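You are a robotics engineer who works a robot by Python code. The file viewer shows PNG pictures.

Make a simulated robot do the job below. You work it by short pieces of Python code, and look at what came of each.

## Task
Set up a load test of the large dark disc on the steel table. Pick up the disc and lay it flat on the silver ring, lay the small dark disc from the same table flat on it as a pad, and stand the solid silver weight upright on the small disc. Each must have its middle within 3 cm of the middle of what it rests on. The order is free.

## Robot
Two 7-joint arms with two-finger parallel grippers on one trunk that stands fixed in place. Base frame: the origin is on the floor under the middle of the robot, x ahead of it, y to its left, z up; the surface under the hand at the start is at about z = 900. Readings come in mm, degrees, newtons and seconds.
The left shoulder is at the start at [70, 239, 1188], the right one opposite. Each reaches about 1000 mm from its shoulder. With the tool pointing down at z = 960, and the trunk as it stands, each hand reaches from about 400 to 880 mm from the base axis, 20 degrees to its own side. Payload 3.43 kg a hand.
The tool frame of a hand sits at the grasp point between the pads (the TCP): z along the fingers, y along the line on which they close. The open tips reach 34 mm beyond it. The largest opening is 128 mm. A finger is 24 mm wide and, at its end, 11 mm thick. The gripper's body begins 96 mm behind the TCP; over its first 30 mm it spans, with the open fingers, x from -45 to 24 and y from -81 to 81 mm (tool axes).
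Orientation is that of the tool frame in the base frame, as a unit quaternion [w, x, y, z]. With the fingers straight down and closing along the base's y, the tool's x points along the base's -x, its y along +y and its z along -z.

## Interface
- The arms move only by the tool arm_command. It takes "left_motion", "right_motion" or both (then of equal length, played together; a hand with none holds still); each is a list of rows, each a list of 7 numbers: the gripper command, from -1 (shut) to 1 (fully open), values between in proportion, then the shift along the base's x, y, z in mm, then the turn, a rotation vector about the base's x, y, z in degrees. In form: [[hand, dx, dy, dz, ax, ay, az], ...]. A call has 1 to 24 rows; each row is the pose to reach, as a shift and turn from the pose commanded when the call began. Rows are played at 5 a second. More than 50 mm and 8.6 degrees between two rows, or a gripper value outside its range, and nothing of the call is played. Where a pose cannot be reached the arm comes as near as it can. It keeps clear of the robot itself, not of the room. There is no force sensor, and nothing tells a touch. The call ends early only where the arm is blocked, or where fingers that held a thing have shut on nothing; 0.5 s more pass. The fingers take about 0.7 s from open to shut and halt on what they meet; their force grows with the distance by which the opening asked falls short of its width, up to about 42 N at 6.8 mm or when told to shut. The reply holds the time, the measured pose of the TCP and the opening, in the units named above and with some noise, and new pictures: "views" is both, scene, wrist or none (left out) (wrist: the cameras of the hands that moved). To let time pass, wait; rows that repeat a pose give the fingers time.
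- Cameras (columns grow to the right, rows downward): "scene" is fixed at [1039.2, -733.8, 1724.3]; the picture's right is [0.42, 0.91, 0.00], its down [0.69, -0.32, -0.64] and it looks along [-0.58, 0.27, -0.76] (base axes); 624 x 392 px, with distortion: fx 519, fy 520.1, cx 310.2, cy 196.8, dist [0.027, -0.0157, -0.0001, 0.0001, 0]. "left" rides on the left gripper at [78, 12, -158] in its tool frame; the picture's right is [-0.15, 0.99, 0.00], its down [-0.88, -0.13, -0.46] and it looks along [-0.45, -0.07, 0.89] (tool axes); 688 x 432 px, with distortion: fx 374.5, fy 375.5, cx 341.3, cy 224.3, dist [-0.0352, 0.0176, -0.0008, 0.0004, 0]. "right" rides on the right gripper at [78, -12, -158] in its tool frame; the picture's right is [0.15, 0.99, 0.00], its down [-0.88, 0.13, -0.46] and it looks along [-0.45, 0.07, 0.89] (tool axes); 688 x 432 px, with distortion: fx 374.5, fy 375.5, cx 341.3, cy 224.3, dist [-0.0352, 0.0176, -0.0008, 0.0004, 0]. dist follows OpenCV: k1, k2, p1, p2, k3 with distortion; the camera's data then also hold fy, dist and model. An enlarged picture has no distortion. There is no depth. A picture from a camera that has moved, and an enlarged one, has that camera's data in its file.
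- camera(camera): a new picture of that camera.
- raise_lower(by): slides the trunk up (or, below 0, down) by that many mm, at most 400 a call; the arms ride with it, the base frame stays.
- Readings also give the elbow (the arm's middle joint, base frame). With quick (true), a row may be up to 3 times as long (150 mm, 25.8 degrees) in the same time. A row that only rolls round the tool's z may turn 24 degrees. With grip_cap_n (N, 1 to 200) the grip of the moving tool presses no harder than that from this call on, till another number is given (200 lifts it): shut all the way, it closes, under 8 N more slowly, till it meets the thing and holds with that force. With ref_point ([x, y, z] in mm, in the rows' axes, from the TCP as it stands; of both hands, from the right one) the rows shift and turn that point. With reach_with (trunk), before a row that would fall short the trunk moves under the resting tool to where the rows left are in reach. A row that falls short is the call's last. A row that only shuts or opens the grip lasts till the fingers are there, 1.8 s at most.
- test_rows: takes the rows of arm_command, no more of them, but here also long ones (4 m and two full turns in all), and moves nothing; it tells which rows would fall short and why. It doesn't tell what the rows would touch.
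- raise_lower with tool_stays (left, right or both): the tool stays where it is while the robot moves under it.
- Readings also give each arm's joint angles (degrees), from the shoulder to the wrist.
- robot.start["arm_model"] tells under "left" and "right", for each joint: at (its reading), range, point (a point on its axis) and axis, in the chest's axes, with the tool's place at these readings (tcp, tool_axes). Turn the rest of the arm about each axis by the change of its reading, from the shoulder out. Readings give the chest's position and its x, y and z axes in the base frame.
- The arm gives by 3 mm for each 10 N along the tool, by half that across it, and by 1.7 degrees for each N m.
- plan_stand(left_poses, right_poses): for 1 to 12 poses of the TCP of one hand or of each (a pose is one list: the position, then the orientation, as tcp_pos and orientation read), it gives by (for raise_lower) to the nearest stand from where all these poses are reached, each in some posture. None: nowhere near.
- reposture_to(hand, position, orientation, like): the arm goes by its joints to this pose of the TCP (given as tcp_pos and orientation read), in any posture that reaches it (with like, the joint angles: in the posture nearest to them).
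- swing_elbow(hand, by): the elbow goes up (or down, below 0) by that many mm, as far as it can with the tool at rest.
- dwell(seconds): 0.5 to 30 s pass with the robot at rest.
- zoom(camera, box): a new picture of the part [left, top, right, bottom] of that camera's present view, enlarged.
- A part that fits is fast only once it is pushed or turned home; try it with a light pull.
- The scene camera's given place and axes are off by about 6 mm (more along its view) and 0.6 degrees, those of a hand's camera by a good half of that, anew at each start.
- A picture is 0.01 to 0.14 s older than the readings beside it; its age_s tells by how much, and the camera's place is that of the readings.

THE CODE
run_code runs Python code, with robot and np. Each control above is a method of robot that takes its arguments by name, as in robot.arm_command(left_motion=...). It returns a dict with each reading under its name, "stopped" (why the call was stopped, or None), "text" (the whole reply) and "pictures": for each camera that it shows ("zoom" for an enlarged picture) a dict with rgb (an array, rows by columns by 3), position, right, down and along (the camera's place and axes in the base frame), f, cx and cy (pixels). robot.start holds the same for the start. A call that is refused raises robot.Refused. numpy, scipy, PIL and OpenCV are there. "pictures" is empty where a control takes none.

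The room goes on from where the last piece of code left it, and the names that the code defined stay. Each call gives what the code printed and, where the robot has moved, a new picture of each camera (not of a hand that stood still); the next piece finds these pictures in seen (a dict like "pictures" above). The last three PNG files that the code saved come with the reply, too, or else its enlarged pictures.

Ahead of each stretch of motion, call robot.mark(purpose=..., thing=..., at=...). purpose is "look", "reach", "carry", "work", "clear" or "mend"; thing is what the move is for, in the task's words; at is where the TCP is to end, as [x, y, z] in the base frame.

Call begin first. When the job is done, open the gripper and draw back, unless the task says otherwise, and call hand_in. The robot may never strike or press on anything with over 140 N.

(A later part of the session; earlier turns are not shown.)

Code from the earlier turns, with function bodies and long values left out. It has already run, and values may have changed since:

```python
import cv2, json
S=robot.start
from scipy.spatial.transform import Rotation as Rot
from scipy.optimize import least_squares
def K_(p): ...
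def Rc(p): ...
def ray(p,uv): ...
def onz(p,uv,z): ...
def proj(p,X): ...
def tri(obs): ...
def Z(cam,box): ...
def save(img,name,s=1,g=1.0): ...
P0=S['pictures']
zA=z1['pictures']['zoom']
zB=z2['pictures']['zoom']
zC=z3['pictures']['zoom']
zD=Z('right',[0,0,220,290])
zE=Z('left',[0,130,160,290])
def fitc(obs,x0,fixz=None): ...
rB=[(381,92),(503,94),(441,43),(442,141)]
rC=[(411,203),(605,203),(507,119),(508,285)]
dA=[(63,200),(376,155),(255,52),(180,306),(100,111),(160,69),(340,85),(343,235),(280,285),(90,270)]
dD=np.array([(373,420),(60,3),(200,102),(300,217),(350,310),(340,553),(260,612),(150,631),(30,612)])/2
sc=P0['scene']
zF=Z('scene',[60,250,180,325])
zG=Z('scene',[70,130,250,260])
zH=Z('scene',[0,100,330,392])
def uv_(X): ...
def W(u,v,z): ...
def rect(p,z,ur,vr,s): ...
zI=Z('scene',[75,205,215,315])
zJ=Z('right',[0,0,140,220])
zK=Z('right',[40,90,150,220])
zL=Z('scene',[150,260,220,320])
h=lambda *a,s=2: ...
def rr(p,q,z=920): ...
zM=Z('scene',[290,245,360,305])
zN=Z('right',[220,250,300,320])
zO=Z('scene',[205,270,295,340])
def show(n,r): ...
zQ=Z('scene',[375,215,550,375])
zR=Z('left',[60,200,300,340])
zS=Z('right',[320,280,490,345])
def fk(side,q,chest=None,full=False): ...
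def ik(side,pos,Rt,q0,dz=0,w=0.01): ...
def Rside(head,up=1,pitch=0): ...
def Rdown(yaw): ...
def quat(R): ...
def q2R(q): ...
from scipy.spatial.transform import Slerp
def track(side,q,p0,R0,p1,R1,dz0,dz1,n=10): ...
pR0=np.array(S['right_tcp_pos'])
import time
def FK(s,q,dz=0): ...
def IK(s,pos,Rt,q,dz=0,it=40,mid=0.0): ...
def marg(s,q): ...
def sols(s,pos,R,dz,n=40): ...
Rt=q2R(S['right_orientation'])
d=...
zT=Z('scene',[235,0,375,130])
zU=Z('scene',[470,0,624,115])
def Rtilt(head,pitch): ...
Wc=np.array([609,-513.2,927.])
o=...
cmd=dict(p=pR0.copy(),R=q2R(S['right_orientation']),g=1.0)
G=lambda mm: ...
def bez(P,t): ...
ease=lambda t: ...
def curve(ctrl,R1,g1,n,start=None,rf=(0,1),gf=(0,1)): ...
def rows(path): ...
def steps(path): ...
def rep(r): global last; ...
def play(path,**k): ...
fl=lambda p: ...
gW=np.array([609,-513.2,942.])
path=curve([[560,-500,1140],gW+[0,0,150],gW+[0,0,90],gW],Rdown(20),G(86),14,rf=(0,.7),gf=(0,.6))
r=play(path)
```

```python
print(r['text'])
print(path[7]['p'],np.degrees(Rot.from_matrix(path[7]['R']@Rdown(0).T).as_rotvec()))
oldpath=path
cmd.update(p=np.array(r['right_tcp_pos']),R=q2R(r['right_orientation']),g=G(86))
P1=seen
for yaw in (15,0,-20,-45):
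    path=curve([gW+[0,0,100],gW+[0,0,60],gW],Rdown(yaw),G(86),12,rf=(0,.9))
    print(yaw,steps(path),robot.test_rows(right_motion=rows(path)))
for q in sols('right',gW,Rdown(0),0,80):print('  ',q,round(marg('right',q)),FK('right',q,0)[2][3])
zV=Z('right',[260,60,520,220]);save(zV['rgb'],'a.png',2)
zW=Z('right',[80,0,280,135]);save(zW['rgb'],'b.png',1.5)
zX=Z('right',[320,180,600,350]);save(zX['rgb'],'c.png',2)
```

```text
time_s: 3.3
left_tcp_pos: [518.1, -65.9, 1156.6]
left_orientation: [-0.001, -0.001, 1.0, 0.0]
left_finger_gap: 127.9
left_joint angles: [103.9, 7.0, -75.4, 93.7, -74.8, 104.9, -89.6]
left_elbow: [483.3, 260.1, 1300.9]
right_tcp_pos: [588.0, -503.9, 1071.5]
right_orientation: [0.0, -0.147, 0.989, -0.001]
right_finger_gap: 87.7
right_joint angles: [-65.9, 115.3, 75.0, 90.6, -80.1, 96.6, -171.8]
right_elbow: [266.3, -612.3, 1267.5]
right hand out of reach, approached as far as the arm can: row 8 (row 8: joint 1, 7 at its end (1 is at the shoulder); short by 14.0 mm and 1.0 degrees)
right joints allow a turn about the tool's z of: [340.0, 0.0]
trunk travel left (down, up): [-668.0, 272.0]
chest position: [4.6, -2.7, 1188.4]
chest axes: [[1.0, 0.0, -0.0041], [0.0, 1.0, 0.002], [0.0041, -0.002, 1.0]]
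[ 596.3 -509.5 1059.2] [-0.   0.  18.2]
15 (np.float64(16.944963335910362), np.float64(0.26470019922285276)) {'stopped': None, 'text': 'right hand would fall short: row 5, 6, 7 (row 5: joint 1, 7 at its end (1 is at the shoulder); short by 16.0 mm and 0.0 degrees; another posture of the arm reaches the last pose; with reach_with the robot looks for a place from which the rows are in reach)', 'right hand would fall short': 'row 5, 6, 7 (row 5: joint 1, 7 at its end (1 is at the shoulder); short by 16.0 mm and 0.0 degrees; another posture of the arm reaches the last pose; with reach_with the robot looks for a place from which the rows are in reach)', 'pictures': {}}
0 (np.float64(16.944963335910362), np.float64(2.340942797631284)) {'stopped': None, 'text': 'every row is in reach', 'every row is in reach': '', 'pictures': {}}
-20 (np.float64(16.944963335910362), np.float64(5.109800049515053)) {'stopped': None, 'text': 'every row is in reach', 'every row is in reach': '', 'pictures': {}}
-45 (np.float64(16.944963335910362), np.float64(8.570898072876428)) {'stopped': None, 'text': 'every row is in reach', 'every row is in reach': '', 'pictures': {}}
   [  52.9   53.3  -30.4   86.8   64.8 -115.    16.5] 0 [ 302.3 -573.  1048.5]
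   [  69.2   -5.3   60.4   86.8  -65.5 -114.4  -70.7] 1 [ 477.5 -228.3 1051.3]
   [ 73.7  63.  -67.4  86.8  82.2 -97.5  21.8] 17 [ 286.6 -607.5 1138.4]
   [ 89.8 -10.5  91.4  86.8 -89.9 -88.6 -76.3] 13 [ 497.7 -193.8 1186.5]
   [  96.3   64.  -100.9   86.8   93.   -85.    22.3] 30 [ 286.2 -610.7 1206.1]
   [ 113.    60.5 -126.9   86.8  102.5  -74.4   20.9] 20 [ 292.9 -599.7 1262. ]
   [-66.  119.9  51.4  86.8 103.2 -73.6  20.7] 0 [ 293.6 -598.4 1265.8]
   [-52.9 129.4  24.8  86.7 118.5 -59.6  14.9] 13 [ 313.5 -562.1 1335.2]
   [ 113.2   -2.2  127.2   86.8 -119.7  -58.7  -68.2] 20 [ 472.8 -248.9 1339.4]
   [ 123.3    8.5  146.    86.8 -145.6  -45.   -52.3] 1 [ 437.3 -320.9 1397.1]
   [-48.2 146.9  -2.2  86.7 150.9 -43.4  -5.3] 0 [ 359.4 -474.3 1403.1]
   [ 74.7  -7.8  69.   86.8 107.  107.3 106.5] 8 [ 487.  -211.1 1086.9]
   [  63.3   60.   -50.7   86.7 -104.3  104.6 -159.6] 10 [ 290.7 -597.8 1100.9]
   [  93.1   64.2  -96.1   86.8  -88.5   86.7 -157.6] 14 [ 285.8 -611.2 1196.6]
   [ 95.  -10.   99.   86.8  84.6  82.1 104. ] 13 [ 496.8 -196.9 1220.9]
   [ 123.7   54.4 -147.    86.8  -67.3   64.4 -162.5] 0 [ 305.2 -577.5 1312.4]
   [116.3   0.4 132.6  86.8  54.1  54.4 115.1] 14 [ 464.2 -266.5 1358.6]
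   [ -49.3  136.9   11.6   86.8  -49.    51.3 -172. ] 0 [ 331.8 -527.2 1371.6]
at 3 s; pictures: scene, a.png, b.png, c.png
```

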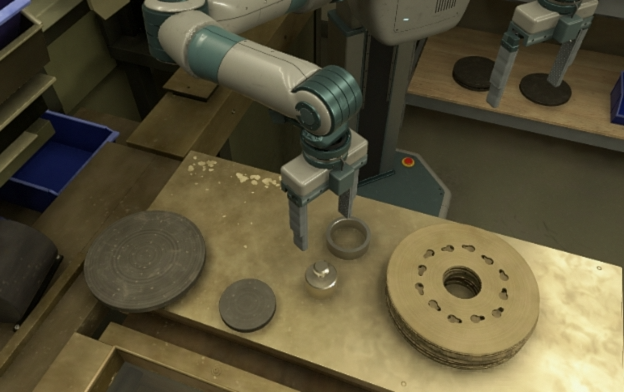

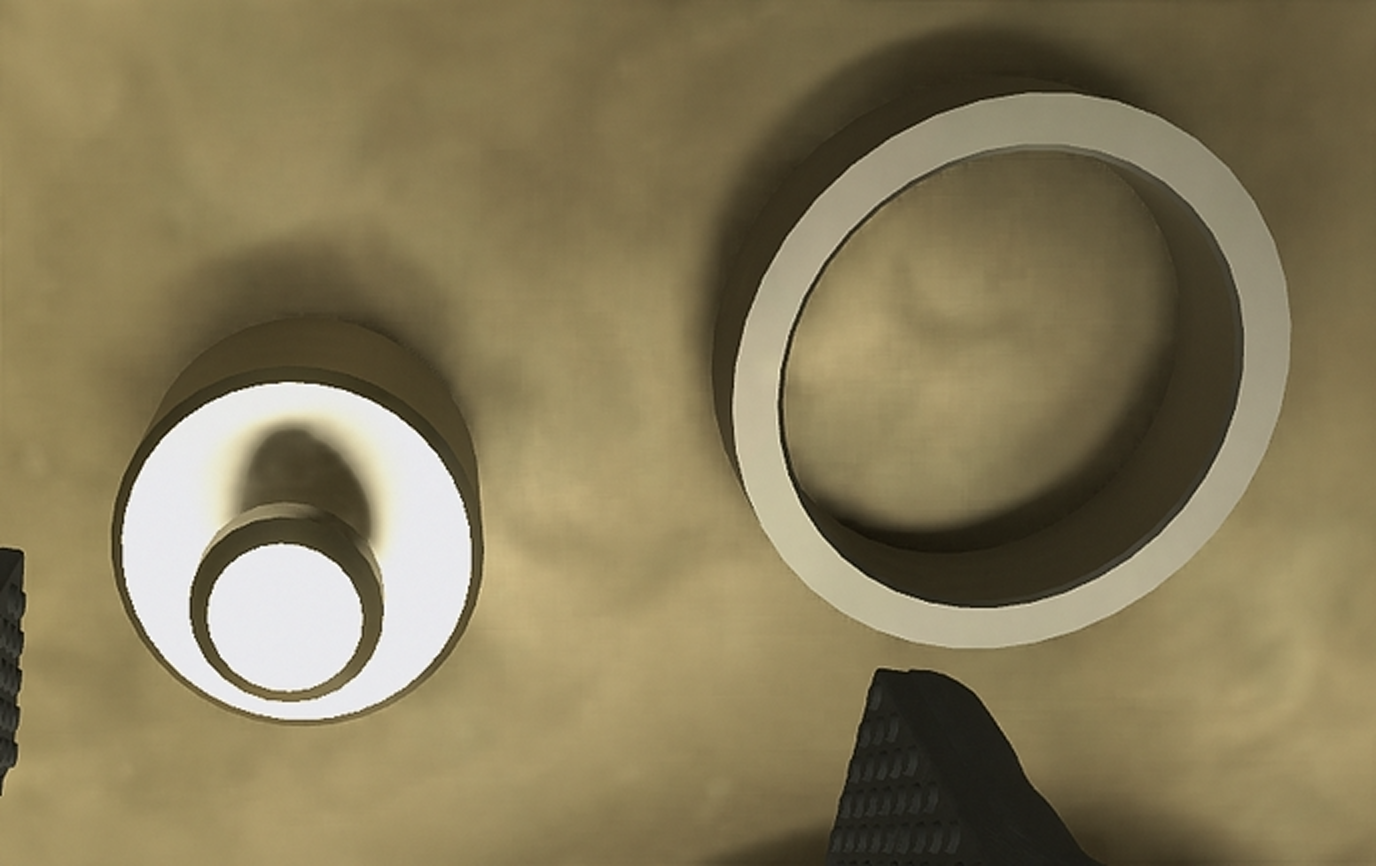

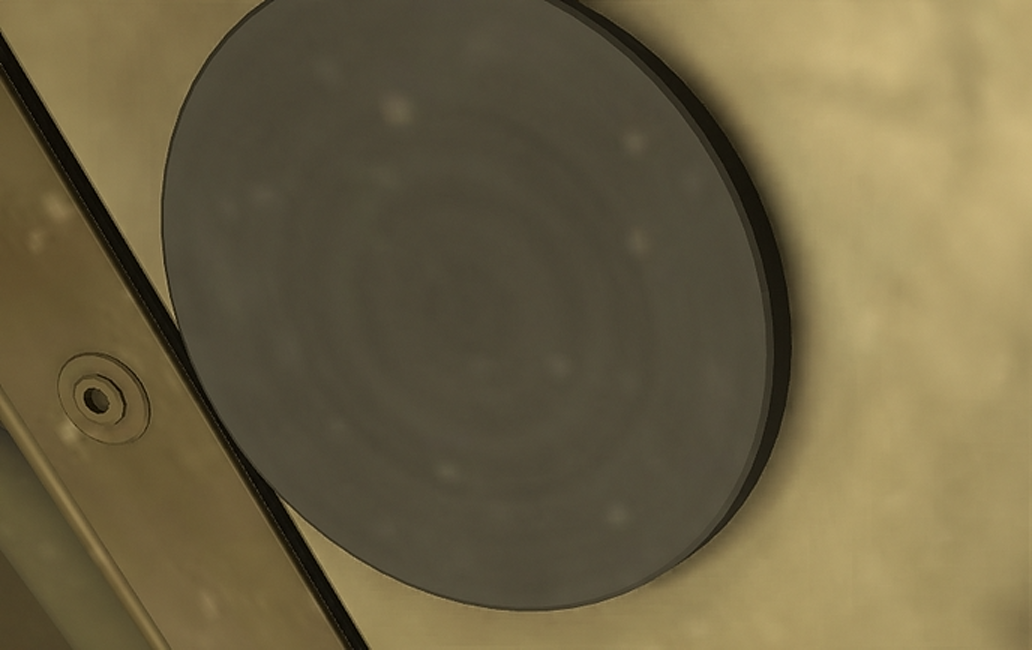

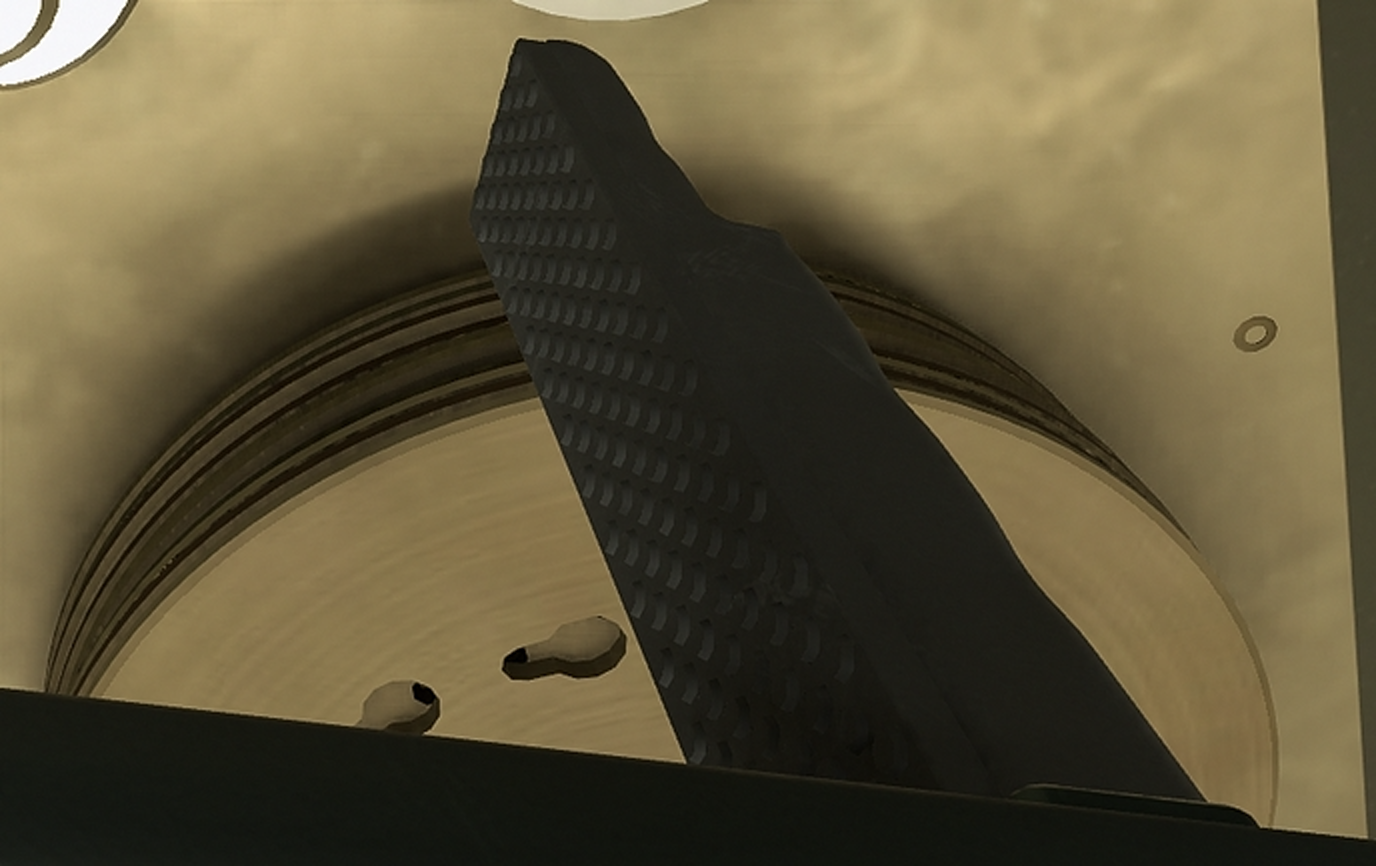

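```python
wsh=[(zM,h((283,290),(578,295),(430,415),(330,380),(540,372),(530,195),s=1.5)),(zN,h((263,430),(668,470),(450,295),(320,335),(600,352),(635,558),(300,530),s=1.5)),(zV,h((122,545),(471,550),(292,382),(300,720)))]
show('w all',fitc(wsh,[590,-510,940,28]));show('w hand',fitc(wsh[1:],[590,-510,940,28]));show('w close',fitc(wsh[2:],[590,-510,940,28],fixz=940))
rV=h((733,405),(1291,330),(1055,92),(975,648))
show('ring hand',fitc([(zC,rC),(zV,rV)],[530,-430,930,40]));show('ring close',fitc([(zV,rV)],[530,-430,930,40],fixz=924))
sW=h((162,220),(773,350),(530,610),(210,57),(680,100),(700,545),(300,520),s=1.5)
show('small',fitc([(zO,h((208,300),(683,270),(465,71),(425,495),(280,143),(620,132),(610,420),(270,437),s=1.5)),(zW,sW)],[590,-660,910,48]))
show('stack close',fitc([(zX,h((85,690),(200,555),(350,450),(535,385),(900,380),(1080,450),(1200,555),(1277,750)))],[730,-308,954,127],fixz=956))
print(tri([(zW,h(96,400,s=1.5)),(zH,h(593,718))]))
def ok(path):
    t=robot.test_rows(right_motion=rows(path))['text'];print(steps(path),t);return t.startswith('every row')
gW=np.array([608.5,-513.2,948.])
path=curve([gW+[0,0,105],gW+[0,0,80],gW+[0,0,50],gW],Rdown(-25),G(86),13,rf=(0,.65))
if ok(path):
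    robot.mark(purpose='reach',thing='solid silver weight',at=fl(gW))
    r=play(path)
```

```text
w all [ 609.7 -513.8  940.2   26.7] [ 67.9 794.4 940.2] [-0.6  0.4 -0.6 -0.8 -0.4  0.7 -0.2  0.6  0.9  0.1  0.5  0.2 -1.2  2.7
 -2.6 -0.2  0.7]
w hand [ 613.5 -514.7  934.3   27.1] [ 69.9 797.7 934.3] [-0.2  0.5 -0.2 -0.6 -0.4  0.6 -0.5  0.9 -0.4  1.  -0.5]
w close [ 611.3 -516.   940.    26.8] [ 67.4 797.1 940. ] [-0. -0.  0.  0.]
ring hand [ 544.3 -423.8  920.6   43.3] [ 85.2 684.6 920.6] [-0.7  0.4 -0.4  0.5  0.5 -0.4  0.6 -0.6]
ring close [ 543.7 -425.8  924.    42.8] [ 83.4 685.5 924. ] [ 0.  0. -0. -0.]
small [ 594.6 -648.4  918.    48.8] [-38. 879. 918.] [-0.9  1.4  0.   0.3 -0.8  0.2  0.5 -0.6  0.7 -0.5 -1.3  1.   0.6 -0.8
  0.3]
stack close [ 734.4 -311.7  956.   126.2] [298.9 739.7 956. ] [-0.1 -0.5  0.6  0.3  0.  -0.2 -0.5  0.4]
(array([ 657.6, -734.1,  857.4]), [0.9900458565654467, 0.9900458565651133])
(np.float64(15.209557681892301), np.float64(7.373162102962918)) every row is in reach
t 6.4 stop None tcp [610.2, -512.2, 948.0] cmd [ 608.5 -513.2  948. ] rot err [-0.1  0.2  0.3] gap 87.7 
  q [-56.0, 124.4, 35.6, 88.0, -69.3, 66.9, -136.1] elbow [298.4, -579.3, 1311.1] chest [6.0, -3.2, 1187.6]
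at 6 s; pictures: scene, right
```

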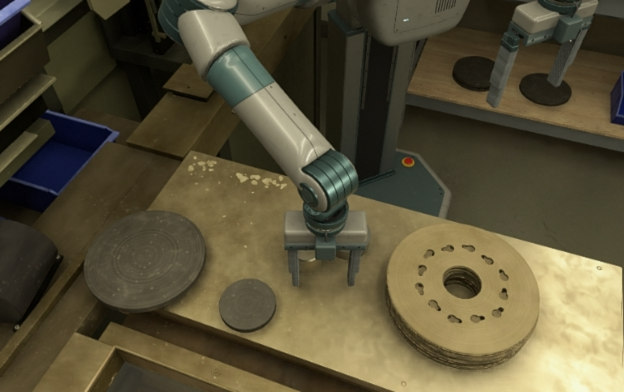

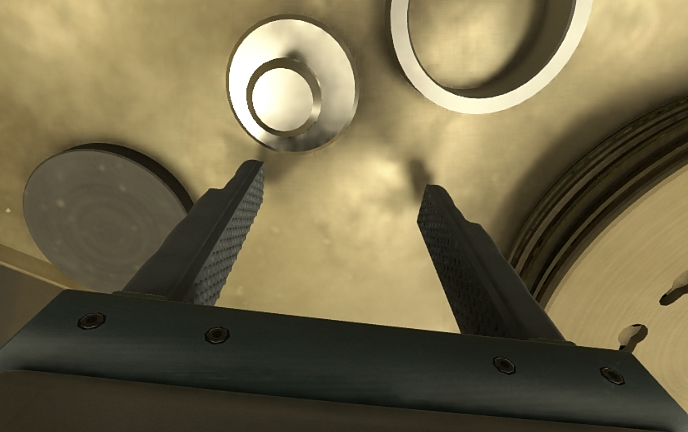

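```python
P2=seen;cmd.update(p=np.array(r['right_tcp_pos']))
p=P2['right'];print({a:b for a,b in p.items() if a!='rgb'})
show('w now',fitc([(p,[(229,82),(355,86),(289,18),(296,150)])],[590,-510,940,28],fixz=940))
show('ring now',fitc([(p,[(390,15),(592,5),(473,113),(410,80),(550,80)])],[540,-420,940,42],fixz=924))
show('small now',fitc([(p,[(23,200),(85,147),(150,172),(50,262)])],[590,-650,940,42],fixz=912))
print('old weight would be at',proj(p,[610,-514,940]))
z=Z('scene',[260,190,400,310]);save(z['rgb'],'a.png',2,0.8)
```

```text
{'position': array([ 534.2, -487.7, 1106.8]), 'right': array([ 0.3,  1. , -0. ]), 'down': array([ 0.9, -0.3,  0.5]), 'along': array([ 0.4, -0.1, -0.9]), 'f': 374.5, 'cx': 341.3, 'cy': 224.3, 'fy': 375.5, 'dist': array([-0.,  0., -0.,  0.,  0.]), 'model': 'radial', 'age_s': 0.026}
w now [ 548.  -514.2  940.    26.6] [ 23.9 751.1 940. ] [ 0.1  0.1 -0.1 -0.1]
ring now [ 543.  -424.4  924.    43. ] [ 83.8 684.  924. ] [-0.   0.1  0.1 -0.  -0.1]
small now [ 593.9 -650.7  912.    49.6] [-40.2 880.1 912. ] [-0.6  0.7 -0.4  0.3]
old weight would be at [[335.  215.5]]
at 6 s; pictures: a.png
```

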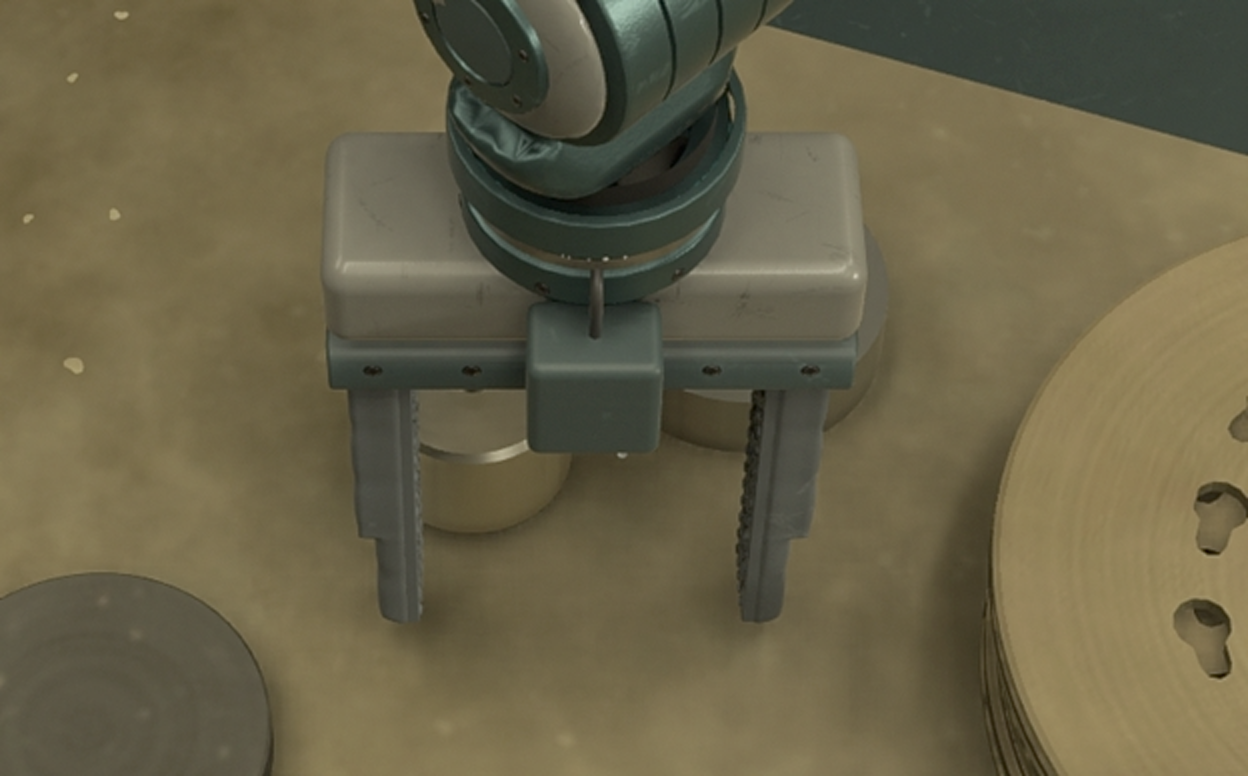

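```python
pn=robot.camera(camera='right')['pictures']['right']
dif=np.abs(cv2.GaussianBlur(pn['rgb'],(7,7),0).astype(int)-cv2.GaussianBlur(P2['right']['rgb'],(7,7),0))[10:160,220:370];print('change',dif.mean(),dif.max())
def fing_clear(path,c,R,ztop,sub=4):
    L=[cmd]+path;m=1e9
    for a,b in zip(L,L[1:]):
        for t in np.linspace(0,1,sub):
            p=a['p']*(1-t)+b['p']*t;Rm=a['R']*(1-t)+b['R']*t;g=((a['g']*(1-t)+b['g']*t)+1)*32
            pts=np.array([[x,s*(g+y),34] for x in np.linspace(-12,12,7) for y in (0,5,11) for s in (1,-1)])@Rm.T+p
            d=np.maximum(np.hypot(pts[:,0]-c[0],pts[:,1]-c[1])-R,pts[:,2]-ztop);m=min(m,d.min())
    return round(m,1)
Wc=np.array([547.5,-513.5]);gW=np.r_[Wc,944.]
path=curve([[603,-538,952],[585,-562,956],[558,-530,952],gW],Rdown(-58),G(86),10,rf=(.15,1))
cl=[fing_clear(path,Wc,28.5,970),fing_clear(path,(543,-424),43,924),fing_clear(path,(593,-649),49.5,913)];print(cl)
if dif.mean()<4 and min(cl)>8 and ok(path):
    robot.mark(purpose='mend',thing='solid silver weight',at=fl(gW))
    r=play(path)
```

```text
change 17.695851851851852 30
[np.float64(14.2), np.float64(23.3), np.float64(10.6)]
at 6 s; pictures: none, as the robot has not moved
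```

```python
pn=robot.camera(camera='right')['pictures']['right']
a=cv2.cvtColor(pn['rgb'],cv2.COLOR_RGB2GRAY)[0:170,210:380].astype(np.float32);b=cv2.cvtColor(P2['right']['rgb'],cv2.COLOR_RGB2GRAY)[0:170,210:380].astype(np.float32)
print(cv2.phaseCorrelate(a,b),np.corrcoef(a.ravel(),b.ravel())[0,1])
save(pn['rgb'],'a.png')
```

```text
((-0.007708759488181727, -0.006239859921834068), 1.0010375932705255) 0.999718782091548
at 6 s; pictures: a.png
```

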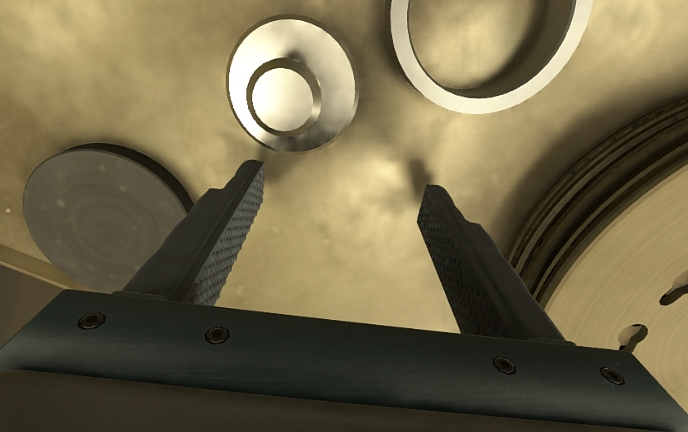

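```python
if ok(path):
    robot.mark(purpose='reach',thing='solid silver weight',at=fl(gW))
    r=play(path)
```

```text
(np.float64(13.312557596460033), np.float64(5.776511296560161)) every row is in reach
t 8.7 stop None tcp [545.9, -512.8, 945.4] cmd [ 547.5 -513.5  944. ] rot err [-0.1 -0.2  0.1] gap 87.7 
  q [-46.0, 118.4, 26.9, 100.7, -74.0, 65.0, -97.5] elbow [247.3, -610.4, 1316.7] chest [5.7, -3.3, 1187.6]
at 9 s; pictures: scene, right
```

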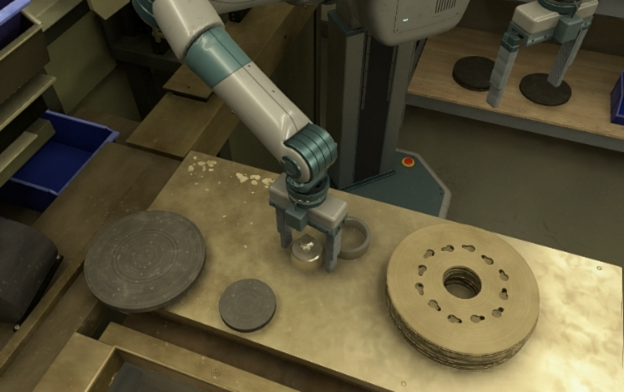

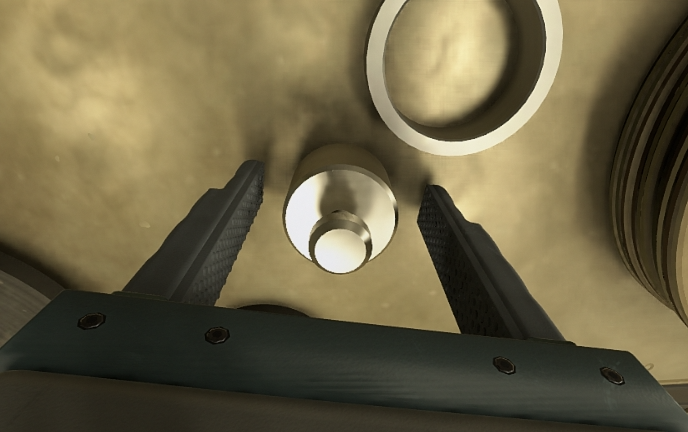

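```python
P3=seen
show('w',fitc([(P3['right'],[(286,215),(395,220),(341,168),(300,245),(380,250)])],[550,-510,940,28],fixz=940))
robot.mark(purpose='reach',thing='solid silver weight',at=fl(gW))
r=play([dict(cmd,g=-1)])
if 50<r['right_finger_gap']<60:
    aside=W(88,850,944)
    path=curve([gW+[0,0,45],aside+[0,0,45],aside+[0,0,15],aside],Rdown(-58),-1,11)
    if ok(path):
        robot.mark(purpose='carry',thing='solid silver weight',at=fl(aside))
        r=play(path)
```

```text
w [ 547.5 -513.8  940.    26.1] [ 23.8 750.4 940. ] [ 0.7  0.  -0.3 -0.7  0.2]
t 9.7 stop None tcp [545.9, -513.1, 945.1] cmd [ 547.5 -513.5  944. ] rot err [-0.1 -0.1  0.1] gap 57.2 
  q [-46.0, 118.5, 26.9, 100.6, -73.9, 65.0, -97.6] elbow [247.3, -610.4, 1316.7] chest [5.2, -2.2, 1187.3]
(np.float64(27.311222435502927), np.float64(7.563255220454681e-15)) every row is in reach
t 12.3 stop None tcp [663.5, -539.7, 944.0] cmd [ 663.3 -538.8  944. ] rot err [-0.1 -0.1  0.1] gap 57.2 
  q [-61.7, 130.6, 35.3, 72.5, -61.2, 66.5, -113.9] elbow [340.6, -553.7, 1300.5] chest [6.3, -3.0, 1187.0]
at 12 s; pictures: scene, right
```

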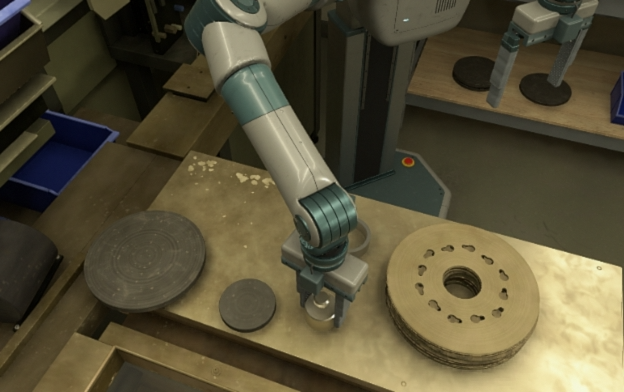

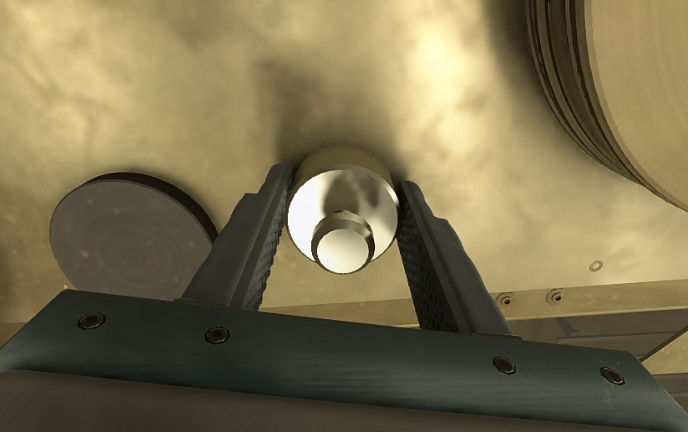

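```python
P4=seen
qn=np.array(last['right_joint angles'])
ql,_=IK('right',aside+[-20,-20,110],Rdown(-58),qn);print(ql)
head=20
for up,qs in ((1,[21,108,-93,71,-110,-82,-50]),(-1,[47,109,-104,71,57,73,-45])):
    R=Rside(head,up);pre=W(-395,800,1076)
    qg,e=IK('right',pre,R,qs,0);print(up,qg,e)
    for t in np.linspace(0,1,11):
        q=ql+(qg-ql)*t;p,Rm,P,A=FK('right',q)
        cam=p+Rm@[78,-12,-158];al=Rm@[-.45,.07,.89]
        print(round(t,1),q,'tcp',uv_(p),'z',uv_(Rm[:,2])*10,'x',uv_(Rm[:,0])*10,'look',uv_(al)*10,'wrist',uv_(P[5]))
```

```text
[ -51.4  129.1   35.1   70.8  -59.9   77.8 -116.9]
1 [  21.3  107.7  -98.6   60.5 -114.9  -97.7  -42.7] 0.15352852690341082
0.0 [ -51.4  129.1   35.1   70.8  -59.9   77.8 -116.9] tcp [  59.7  850.  1054. ] z [  0.   0. -10.] x [ 2.2 -9.7 -0. ] look [-0.3  4.5 -8.9] wrist [  59.8  850.  1290. ]
0.1 [ -44.2  127.    21.7   69.7  -65.4   60.2 -109.5] tcp [  -1.4  940.3 1065.3] z [ 0.5  3.  -9.5] x [ 4.4 -8.6 -2.5] look [-0.9  6.8 -7.2] wrist [ -13.3  869.8 1290.2]
0.2 [ -36.9  124.8    8.4   68.7  -70.9   42.7 -102.1] tcp [ -76.3 1013.6 1092.2] z [ 0.7  5.6 -8.3] x [ 5.9 -6.9 -4.2] look [-1.5  8.4 -5.2] wrist [ -92.3  881.7 1287.2]
0.3 [-29.6 122.7  -5.   67.7 -76.4  25.1 -94.7] tcp [-155.  1062.3 1125.3] z [ 0.8  7.5 -6.5] x [ 6.8 -5.2 -5.1] look [-1.8  9.3 -3.1] wrist [-174.4  884.4 1279.3]
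0.4 [-22.4 120.5 -18.4  66.7 -81.9   7.6 -87.2] tcp [-227.7 1084.2 1154.8] z [ 1.2  8.8 -4.7] x [ 7.4 -3.9 -5.4] look [-1.8  9.8 -1.2] wrist [-256.3  877.6 1265.4]
0.5 [-15.1 118.4 -31.7  65.6 -87.4 -10.  -79.8] tcp [-287.8 1081.5 1172.6] z [ 2.   9.3 -3.1] x [ 7.7 -3.4 -5.4] look [-1.3  9.9  0.2] wrist [-334.9  861.8 1244.9]
0.6 [ -7.8 116.2 -45.1  64.6 -92.9 -27.5 -72.4] tcp [-332.3 1057.4 1174.3] z [ 3.2  9.3 -1.9] x [ 7.8 -3.7 -5. ] look [-0.3  9.9  1.2] wrist [-407.5  838.  1218.2]
0.7 [ -0.6 114.1 -58.5  63.6 -98.4 -45.1 -65. ] tcp [-361.6 1014.8 1159.8] z [ 4.7  8.8 -1.1] x [ 7.7 -4.7 -4.4] look [1.  9.8 1.6] wrist [-472.1  808.  1186.3]
0.8 [   6.7  112.   -71.8   62.6 -103.9  -62.6  -57.6] tcp [-378.5  956.  1133.5] z [ 6.3  7.7 -0.7] x [ 7.1 -6.1 -3.4] look [2.6 9.5 1.5] wrist [-527.3  773.6 1150.7]
0.9 [  14.   109.8  -85.2   61.5 -109.4  -80.2  -50.2] tcp [-387.7  883.  1102.6] z [ 7.8  6.2 -0.4] x [ 6.  -7.8 -2. ] look [4.4 8.9 1.2] wrist [-572.8  737.  1113.3]
1.0 [  21.3  107.7  -98.6   60.5 -114.9  -97.7  -42.7] tcp [-394.9  799.9 1076.1] z [ 9.1  4.2 -0. ] x [ 4.2 -9.1 -0. ] look [6.2 7.8 0.7] wrist [-608.8  700.1 1076.1]
-1 [  46.4  109.5 -106.    60.5   50.2   89.1  -37.3] 0.2019131034866168
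0.0 [ -51.4  129.1   35.1   70.8  -59.9   77.8 -116.9] tcp [  59.7  850.  1054. ] z [  0.   0. -10.] x [ 2.2 -9.7 -0. ] look [-0.3  4.5 -8.9] wrist [  59.8  850.  1290. ]
0.1 [ -41.7  127.1   21.    69.7  -48.9   78.9 -108.9] tcp [  -5.3  845.9 1076.3] z [ 0.5 -0.9 -9.9] x [ 5.2 -8.5  1. ] look [-1.3  3.4 -9.3] wrist [ -17.7  866.9 1311.1]
0.2 [ -31.9  125.2    6.9   68.7  -37.9   80.  -101. ] tcp [ -65.3  837.2 1095.5] z [ 1.6 -1.6 -9.7] x [ 7.5 -6.2  2.2] look [-1.5  1.9 -9.7] wrist [-102.6  875.2 1325.4]
0.3 [-22.1 123.2  -7.2  67.7 -26.9  81.2 -93. ] tcp [-119.3  826.1 1110.5] z [ 3.  -2.  -9.3] x [ 8.8 -3.1  3.6] look [-1.   0.3 -9.9] wrist [-191.   873.9 1330.2]
0.4 [-12.3 121.2 -21.3  66.7 -15.9  82.3 -85. ] tcp [-167.5  815.  1120.9] z [ 4.7 -2.  -8.6] x [8.8 0.2 4.8] look [ 0.3 -1.2 -9.9] wrist [-278.9  863.1 1323.3]
0.5 [ -2.5 119.3 -35.5  65.7  -4.9  83.4 -77.1] tcp [-211.1  805.7 1126.5] z [ 6.4 -1.6 -7.5] x [7.5 3.4 5.6] look [ 2.2 -2.3 -9.5] wrist [-361.8  844.1 1304. ]
0.6 [  7.3 117.3 -49.6  64.6   6.2  84.5 -69.1] tcp [-251.4  799.1 1127. ] z [ 7.8 -0.8 -6.2] x [5.3 6.1 5.9] look [ 4.4 -2.9 -8.5] wrist [-436.1  818.8 1272.7]
0.7 [ 17.1 115.3 -63.7  63.6  17.2  85.7 -61.2] tcp [-289.6  795.7 1122.3] z [ 8.9  0.3 -4.6] x [2.5 8.1 5.4] look [ 6.5 -3.  -7. ] wrist [-498.9  789.6 1231.3]
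0.8 [ 26.9 113.4 -77.8  62.6  28.2  86.8 -53.2] tcp [-326.4  795.1 1112.1] z [ 9.4  1.5 -3. ] x [-0.2  9.1  4.1] look [ 8.2 -2.5 -5.1] wrist [-548.7  758.7 1182.5]
0.9 [ 36.6 111.4 -91.9  61.6  39.2  87.9 -45.2] tcp [-361.6  796.7 1096.5] z [ 9.5  2.9 -1.4] x [-2.6  9.4  2.2] look [ 9.4 -1.5 -2.9] wrist [-585.   728.3 1129.6]
1.0 [  46.4  109.5 -106.    60.5   50.2   89.1  -37.3] tcp [-394.9  799.9 1076.1] z [ 9.1  4.2 -0. ] x [-4.2  9.1  0. ] look [10.  -0.3 -0.7] wrist [-608.8  700.2 1076.1]
at 12 s; pictures: none, as the robot has not moved
```

```python
via=W(-310,790,1090)
o=dict(cmd,g=G(80))
path=[o]+curve([aside+[0,0,80],aside+[0,0,140],W(-60,820,1100),via],Rdown(-138),G(80),21,start=o,rf=(.2,1))
print(fing_clear(path[1:],aside[:2],29,972,) if False else '', [fl(w['p']-aside) for w in path[:9]])
if ok(path):
    robot.mark(purpose='clear',thing='solid silver weight',at=fl(aside))
    r=play(path[:1])
    robot.mark(purpose='reach',thing='large dark disc',at=fl(via))
    r=play(path[1:])
```

```text
[[0.0, 0.0, 0.0], [-0.0, -0.0, 2.1], [-0.0, -0.0, 8.1], [-0.1, -0.1, 17.3], [-0.4, -0.3, 29.2], [-1.4, -0.9, 43.1], [-3.6, -2.5, 58.0], [-8.0, -5.4, 73.4], [-15.3, -10.4, 88.5]]
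(np.float64(43.41893746759226), np.float64(7.1334089191232195)) every row is in reach
t 13.1 stop None tcp [664.1, -539.8, 944.6] cmd [ 663.3 -538.8  944. ] rot err [ 0.1 -0.1  0.1] gap 80.1 
  q [-61.9, 130.6, 35.4, 72.2, -61.0, 66.5, -114.1] elbow [340.3, -552.1, 1303.8] chest [5.8, -2.7, 1187.0]
t 18.3 stop None tcp [337.1, -780.1, 1091.1] cmd [ 339.4 -777.8 1090. ] rot err [ 0.3  0.2 -0.2] gap 80.1 
  q [36.1, 108.5, -35.2, 83.8, -75.3, 93.9, -58.4] elbow [20.7, -649.4, 1300.3] chest [3.6, -3.6, 1189.7]
at 18 s; pictures: scene, right
```

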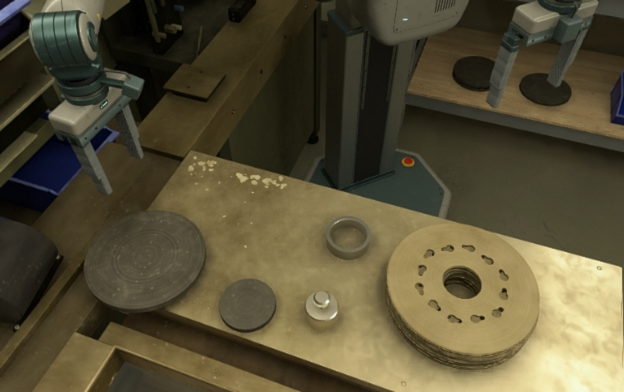

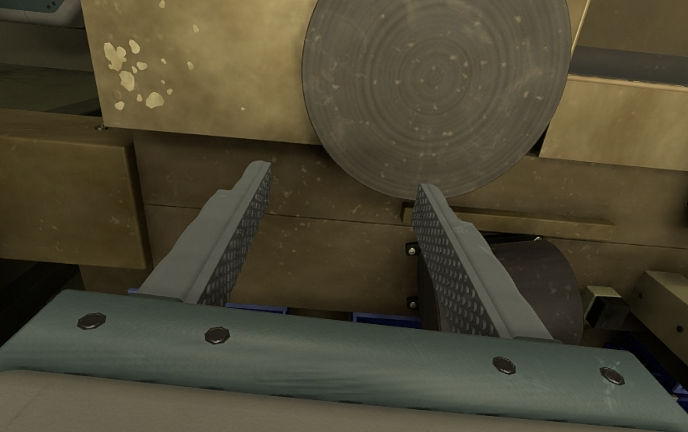

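```python
P5=seen;p=P5['right']
za=Z('right',[380,150,640,340]);zb=Z('right',[60,20,340,280]);zc=Z('right',[280,0,600,210])
for n,a,b in [('motor bolt',(412,251),(zH,h(173,417))),('bar corner',(404,207),(zF,h(200,25))),('board corner',(128,144),(zG,h(765,162))),('board corner2',(141,268),(zG,h(423,66))),('seam end',(146,204),(zG,h(604,149))),('speck',(243,108.5),(zG,h(693,385))),('blob',(154,99.5),(zG,h(805,229))),('table corner',(105,127),(zG,h(807,122))),('counter corner',(541,156),(zH,h(221,618))),('bar end',(614,227),(zH,h(0,718)))]:
    X,e=tri([(p,a),b]);print(n,uv_(X),round(e[0],1))
save(za['rgb'],'a.png',1.5,0.6);save(zb['rgb'],'b.png',1.5,0.7);save(zc['rgb'],'c.png',2,0.7)
```

```text
motor bolt [-455.   886.3  859.4] 4.8
bar corner [-403.   868.   871.3] 4.4
board corner [-359.4  554.4  849.7] 4.7
board corner2 [-526.1  542.7  840.9] 4.3
seam end [-436.6  555.9  833.1] 5.4
speck [-301.4  693.6  894.1] 4.0
blob [-303.   608.8  887.7] 3.0
table corner [-336.9  549.2  875.2] 3.2
counter corner [-327.9 1007.4  850.8] 5.1
bar end [-402.8 1115.4  865.8] 0.1
at 18 s; pictures: a.png, b.png, c.png
```

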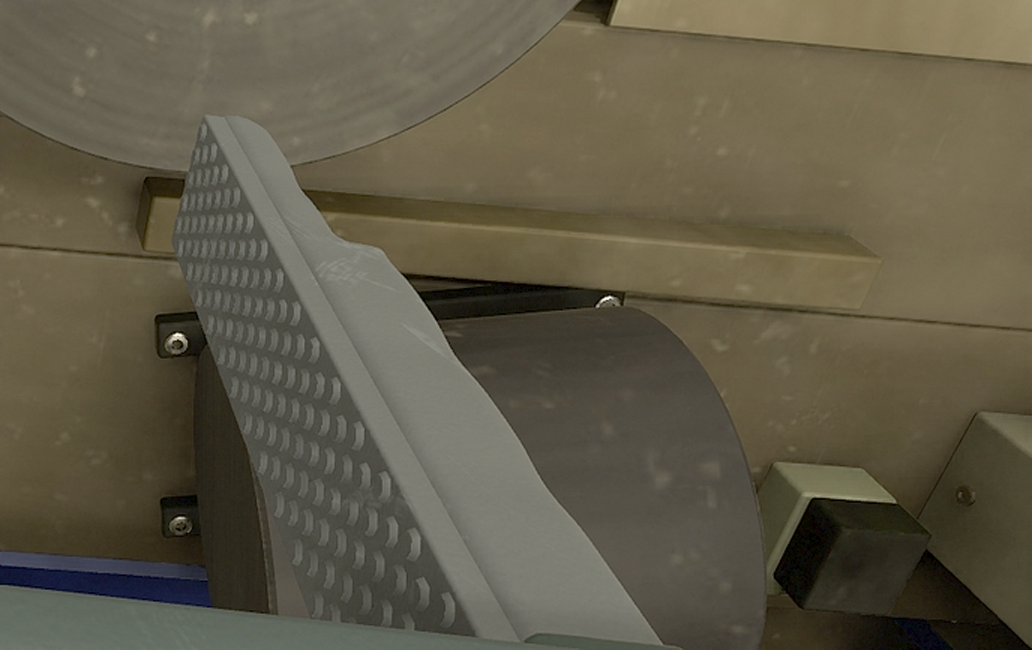

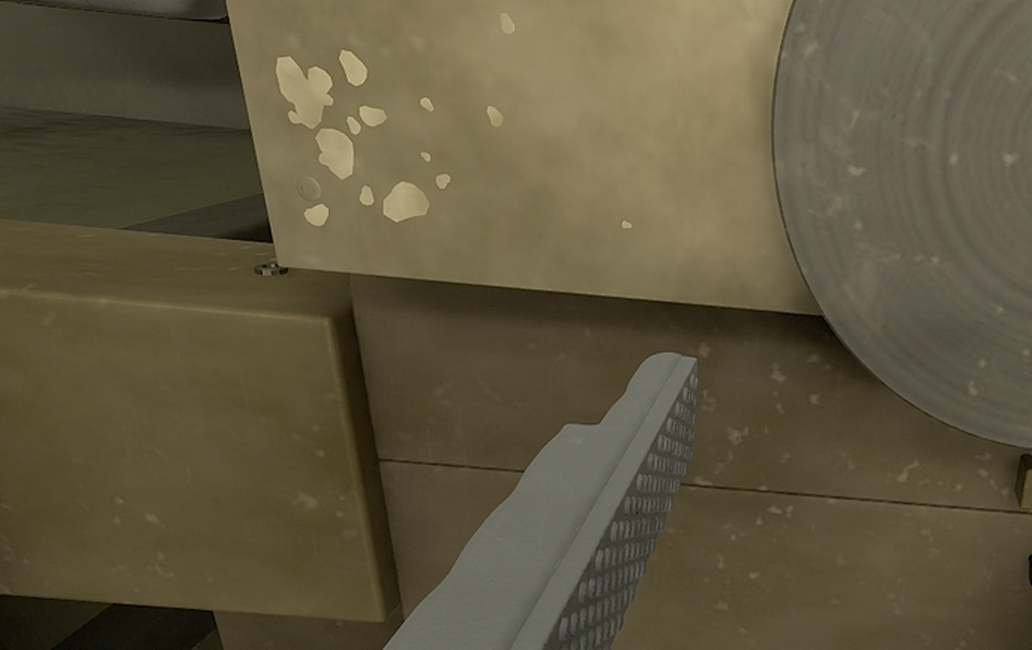

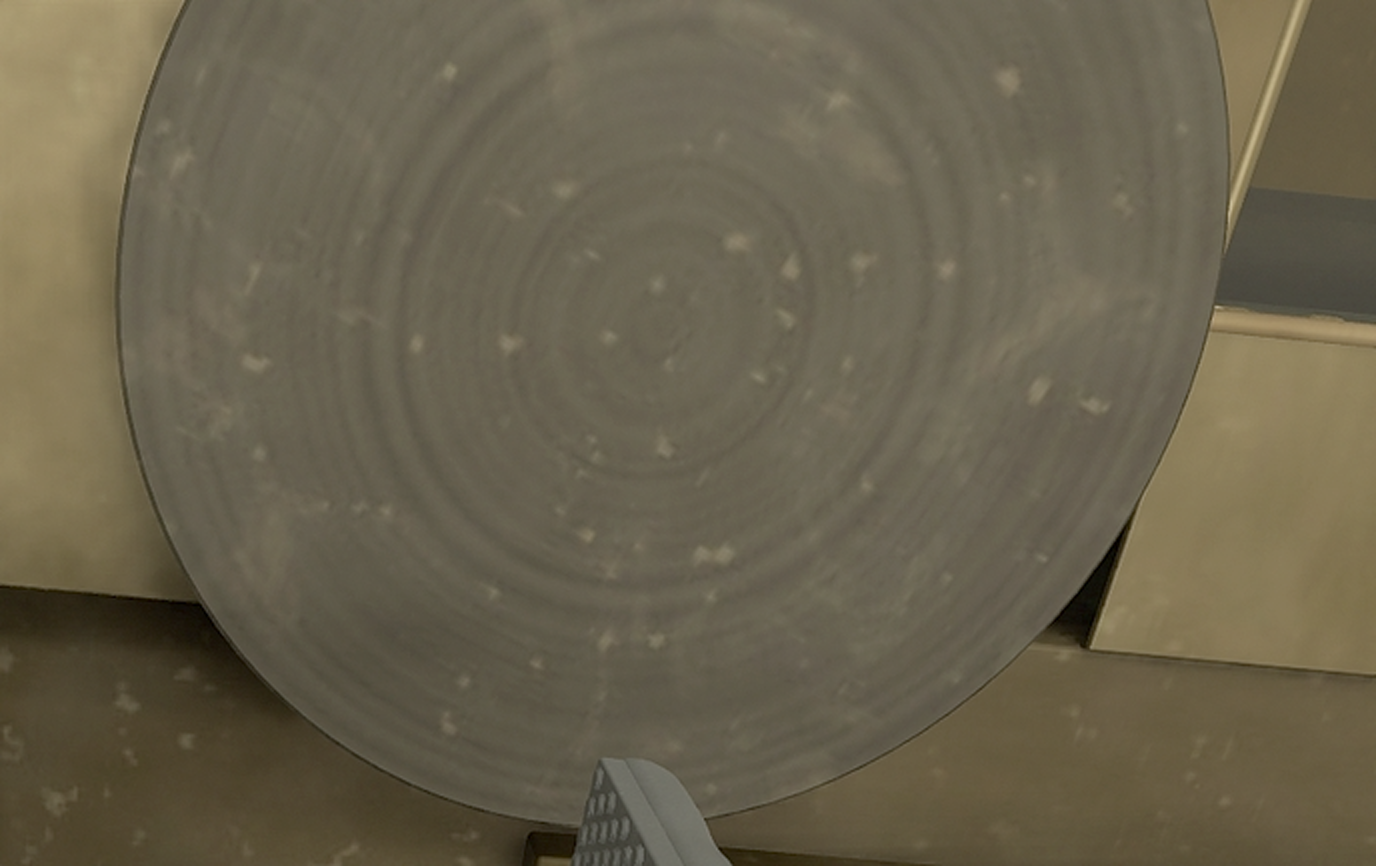

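```python
views={}  # id(pic)-> (camera, viewkey)
def reg(cam,key,*ps):
    for p in ps: views[id(p)]=(cam,key)
reg('scene',None,sc,zA,zB,zF,zG,zH,zI,zL,zM,zO,zQ,zT)
reg('right',0,P0['right'],zC,zD,zJ,zK,zN,zS);reg('right',1,P1['right'],zV,zW,zX);reg('right',2,P2['right']);reg('right',3,P3['right']);reg('right',4,P4['right']);reg('right',5,P5['right'],za,zb,zc)
reg('left',None,P0['left'],zE,zR)
tab=[[(zD,h(*a)),(zG,h(*b))] for a,b in [((549,270),(1005,514)),((766,194),(1175,372)),((696,241),(1130,430)),((677,399),(1169,556)),((782,14),(1132,266))]]
tab+=[[(zb,h(*a,s=1.5)),(zG,h(*b))] for a,b in [((626,225),(693,385)),((405,201),(805,229)),((443,181),(808,263)),((426,156),(833,259)),((427,104),(873,275)),((494,116),(838,319)),((507,23),(903,354)),((366,196),(825,205)),((316,214),(830,164)),((353,67),(927,237)),((276,266),(807,122))]]
dsc=[]
for c,a,b in [((657,285),(333,307),(329,322)),((609,338),(307,287),(303,302)),((510,344),(300,239),(296,253)),((417,344),(296,192),(291,205)),((256,363),(281,114),(275,124)),((449,71),(416,193),(412,204)),((1008,80),(433,451),(432,468)),((736,242),(355,341),(352,357)),((946,269),(351,444),None),((1039,390),(299,506),None),((464,681),(124,240),None),((656,640),(156,340),None),((587,535),(208,293),None)]:
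    dsc.append([(zc,h(*c)),rr(zI,a)]+([rr(zJ,b)] if b else []))
circ=dict(ring=([(zB,rB),(zC,rC),(zV,rV),(P2['right'],[(390,15),(592,5),(473,113),(410,80),(550,80)]),(P3['right'],[(366,60),(563,30),(448,156),(520,127),(385,123)])],[542,-424,924,43]),
 w=(wsh,[609,-513,940,27]),
 small=([(zO,h((208,300),(683,270),(465,71),(425,495),(280,143),(620,132),(610,420),(270,437),s=1.5)),(zW,sW),(P2['right'],[(23,200),(85,147),(150,172),(50,262)])],[593,-649,912,49]),
 big=([(zA,dA),(zD,dD),(zc,h((117,290),(182,0),(200,602),(350,752),(520,817),(800,803),(1000,675),(1130,517),(1215,305),(1229,170),(1209,0)))],[427,-784,921,109]))
NV=12
def corr(p,x):
    cam,key=views[id(p)];e=x[{'scene':0,'right':6,'left':12}[cam]:][:6].copy()
    if key is not None:e=e+x[18+6*key:24+6*key]
    R=Rc(p);q=dict(p);q['position']=p['position']+e[:3]@R
    R2=Rot.from_rotvec(np.radians(e[3:])).as_matrix().T@R
    q['right'],q['down'],q['along']=R2;return q
sig=np.r_[[4,4,7,.4,.4,.4],[2.2,2.2,4,.25,.25,.25]*2,[.6,.6,.6,.1,.1,.1]*NV];n0=len(sig)
extra=[]
def res(x):
    cache={}
    def C(p):
        if id(p) not in cache:cache[id(p)]=corr(p,x)
        return cache[id(p)]
    r=list(x[:n0]/sig);zt=x[n0];r.append((zt-900)/2)
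    cs=x[n0+1:].reshape(-1,4)
    for L,z in ((tab,zt),(dsc,cs[3,2])):
        for o in L:
            q=np.array([onz(C(p),uv,z)[0,:2] for p,uv in o]);r+=list(((q-q.mean(0))/0.35).ravel())
    for (o,_),c in zip(circ.values(),cs):
        for p,uv in o:
            q=onz(C(p),uv,c[2]);r+=list((np.hypot(q[:,0]-c[0],q[:,1]-c[1])-c[3])/0.6)
    for f in extra:r+=list(f(C,zt,cs))
    return np.array(r)
x0=np.r_[np.zeros(n0),900,np.ravel([c[1] for c in circ.values()])]
t0=time.time();sol=least_squares(res,x0,loss='soft_l1',max_nfev=15);X=sol.x
np.set_printoptions(precision=2);print(time.time()-t0,sol.cost,len(sol.fun),X[:12],X[18:54].reshape(-1,6),X[n0]);np.set_printoptions(precision=1)
for n,c in zip(circ,X[n0+1:].reshape(-1,4)):print(n,c,uv_(c[:3]))
C=lambda p:corr(p,X)
for n,a,b in [('motor bolt',(za,h(176,343,s=1.5)),(zH,h(173,417))),('motor bolt2',(za,h(608,304,s=1.5)),(zH,h(66,602))),('bar corner',(za,h(143,250,s=1.5)),(zF,h(200,25))),('board corner',(zb,h(330,319,s=1.5)),(zG,h(765,162))),('board corner2',(zb,h(381,617,s=1.5)),(zG,h(423,66))),('seam end',(zb,h(379,460,s=1.5)),(zG,h(604,149))),('counter corner',(zc,h(1088,650)),(zH,h(221,618))),('bench speck',(zb,h(738,436,s=1.5)),(zG,h(428,481))),('table corner',(zb,h(276,266,s=1.5)),(zG,h(807,122)))]:
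    Y,e=tri([(C(a[0]),a[1]),(C(b[0]),b[1])]);print(n,uv_(Y),round(e[0],1))
print('table end',uv_(onz(C(zb),h((400,279),(600,297),(820,316),s=1.5),X[n0])))
print('near edge',uv_(onz(C(zX),h((1317,0),(1367,830)),X[n0])))
```

```text
4.218111038208008 65.71765565031609 311 [ 0.2   1.49 -1.61  0.11 -0.15 -0.26 -0.87 -1.02  1.14  0.24  0.09  0.03] [[-0.94  0.51  0.46 -0.2  -0.01 -0.01]
 [ 0.73  0.08  0.02 -0.    0.36  0.07]
 [ 0.18 -0.06 -0.4   0.01 -0.01 -0.01]
 [ 0.2  -0.18 -0.2   0.01  0.01  0.  ]
 [-0.   -0.    0.   -0.    0.    0.  ]
 [-0.72 -0.81  0.31  0.43 -0.09 -0.04]] 899.4982580866024
ring [ 541.1 -424.9  925.    42.7] [ 82.1 683.  925. ]
w [ 608.3 -514.3  939.5   26.6] [ 66.5 793.8 939.5]
small [ 592.2 -648.7  912.4   49.3] [-39.9 877.5 912.4]
big [ 426.7 -786.2  922.2  108.8] [-254.2  857.7  922.2]
motor bolt [-456.4  886.3  851.9] 0.0
motor bolt2 [-426.9 1036.2  852.3] 0.9
bar corner [-417.1  866.6  860.3] 0.5
board corner [-356.7  557.6  856.7] 0.6
board corner2 [-504.7  563.   863.9] 1.0
seam end [-427.5  563.6  845.2] 0.2
counter corner [-328.6 1007.1  843.6] 1.2
bench speck [-399.5  732.4  843.9] 0.2
table corner [-326.1  564.1  896. ] 0.4
table end [[-325.6  611.2  899.5]
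 [-325.4  685.6  899.5]
 [-324.9  768.8  899.5]]
near edge [[175.  564.1 899.5]
 [402.4 563.1 899.5]]
at 18 s; pictures: none, as the robot has not moved
```

```python
zd=Z('scene',[0,20,170,240]);ze=Z('scene',[30,55,170,200]);zf=Z('scene',[0,190,130,345]);reg('scene',None,zd,ze,zf)
save(zd['rgb'],'a.png',2,0.55);save(ze['rgb'],'b.png',2,0.6);save(zf['rgb'],'c.png',2,0.55)
```

```text
at 18 s; pictures: a.png, b.png, c.png
```

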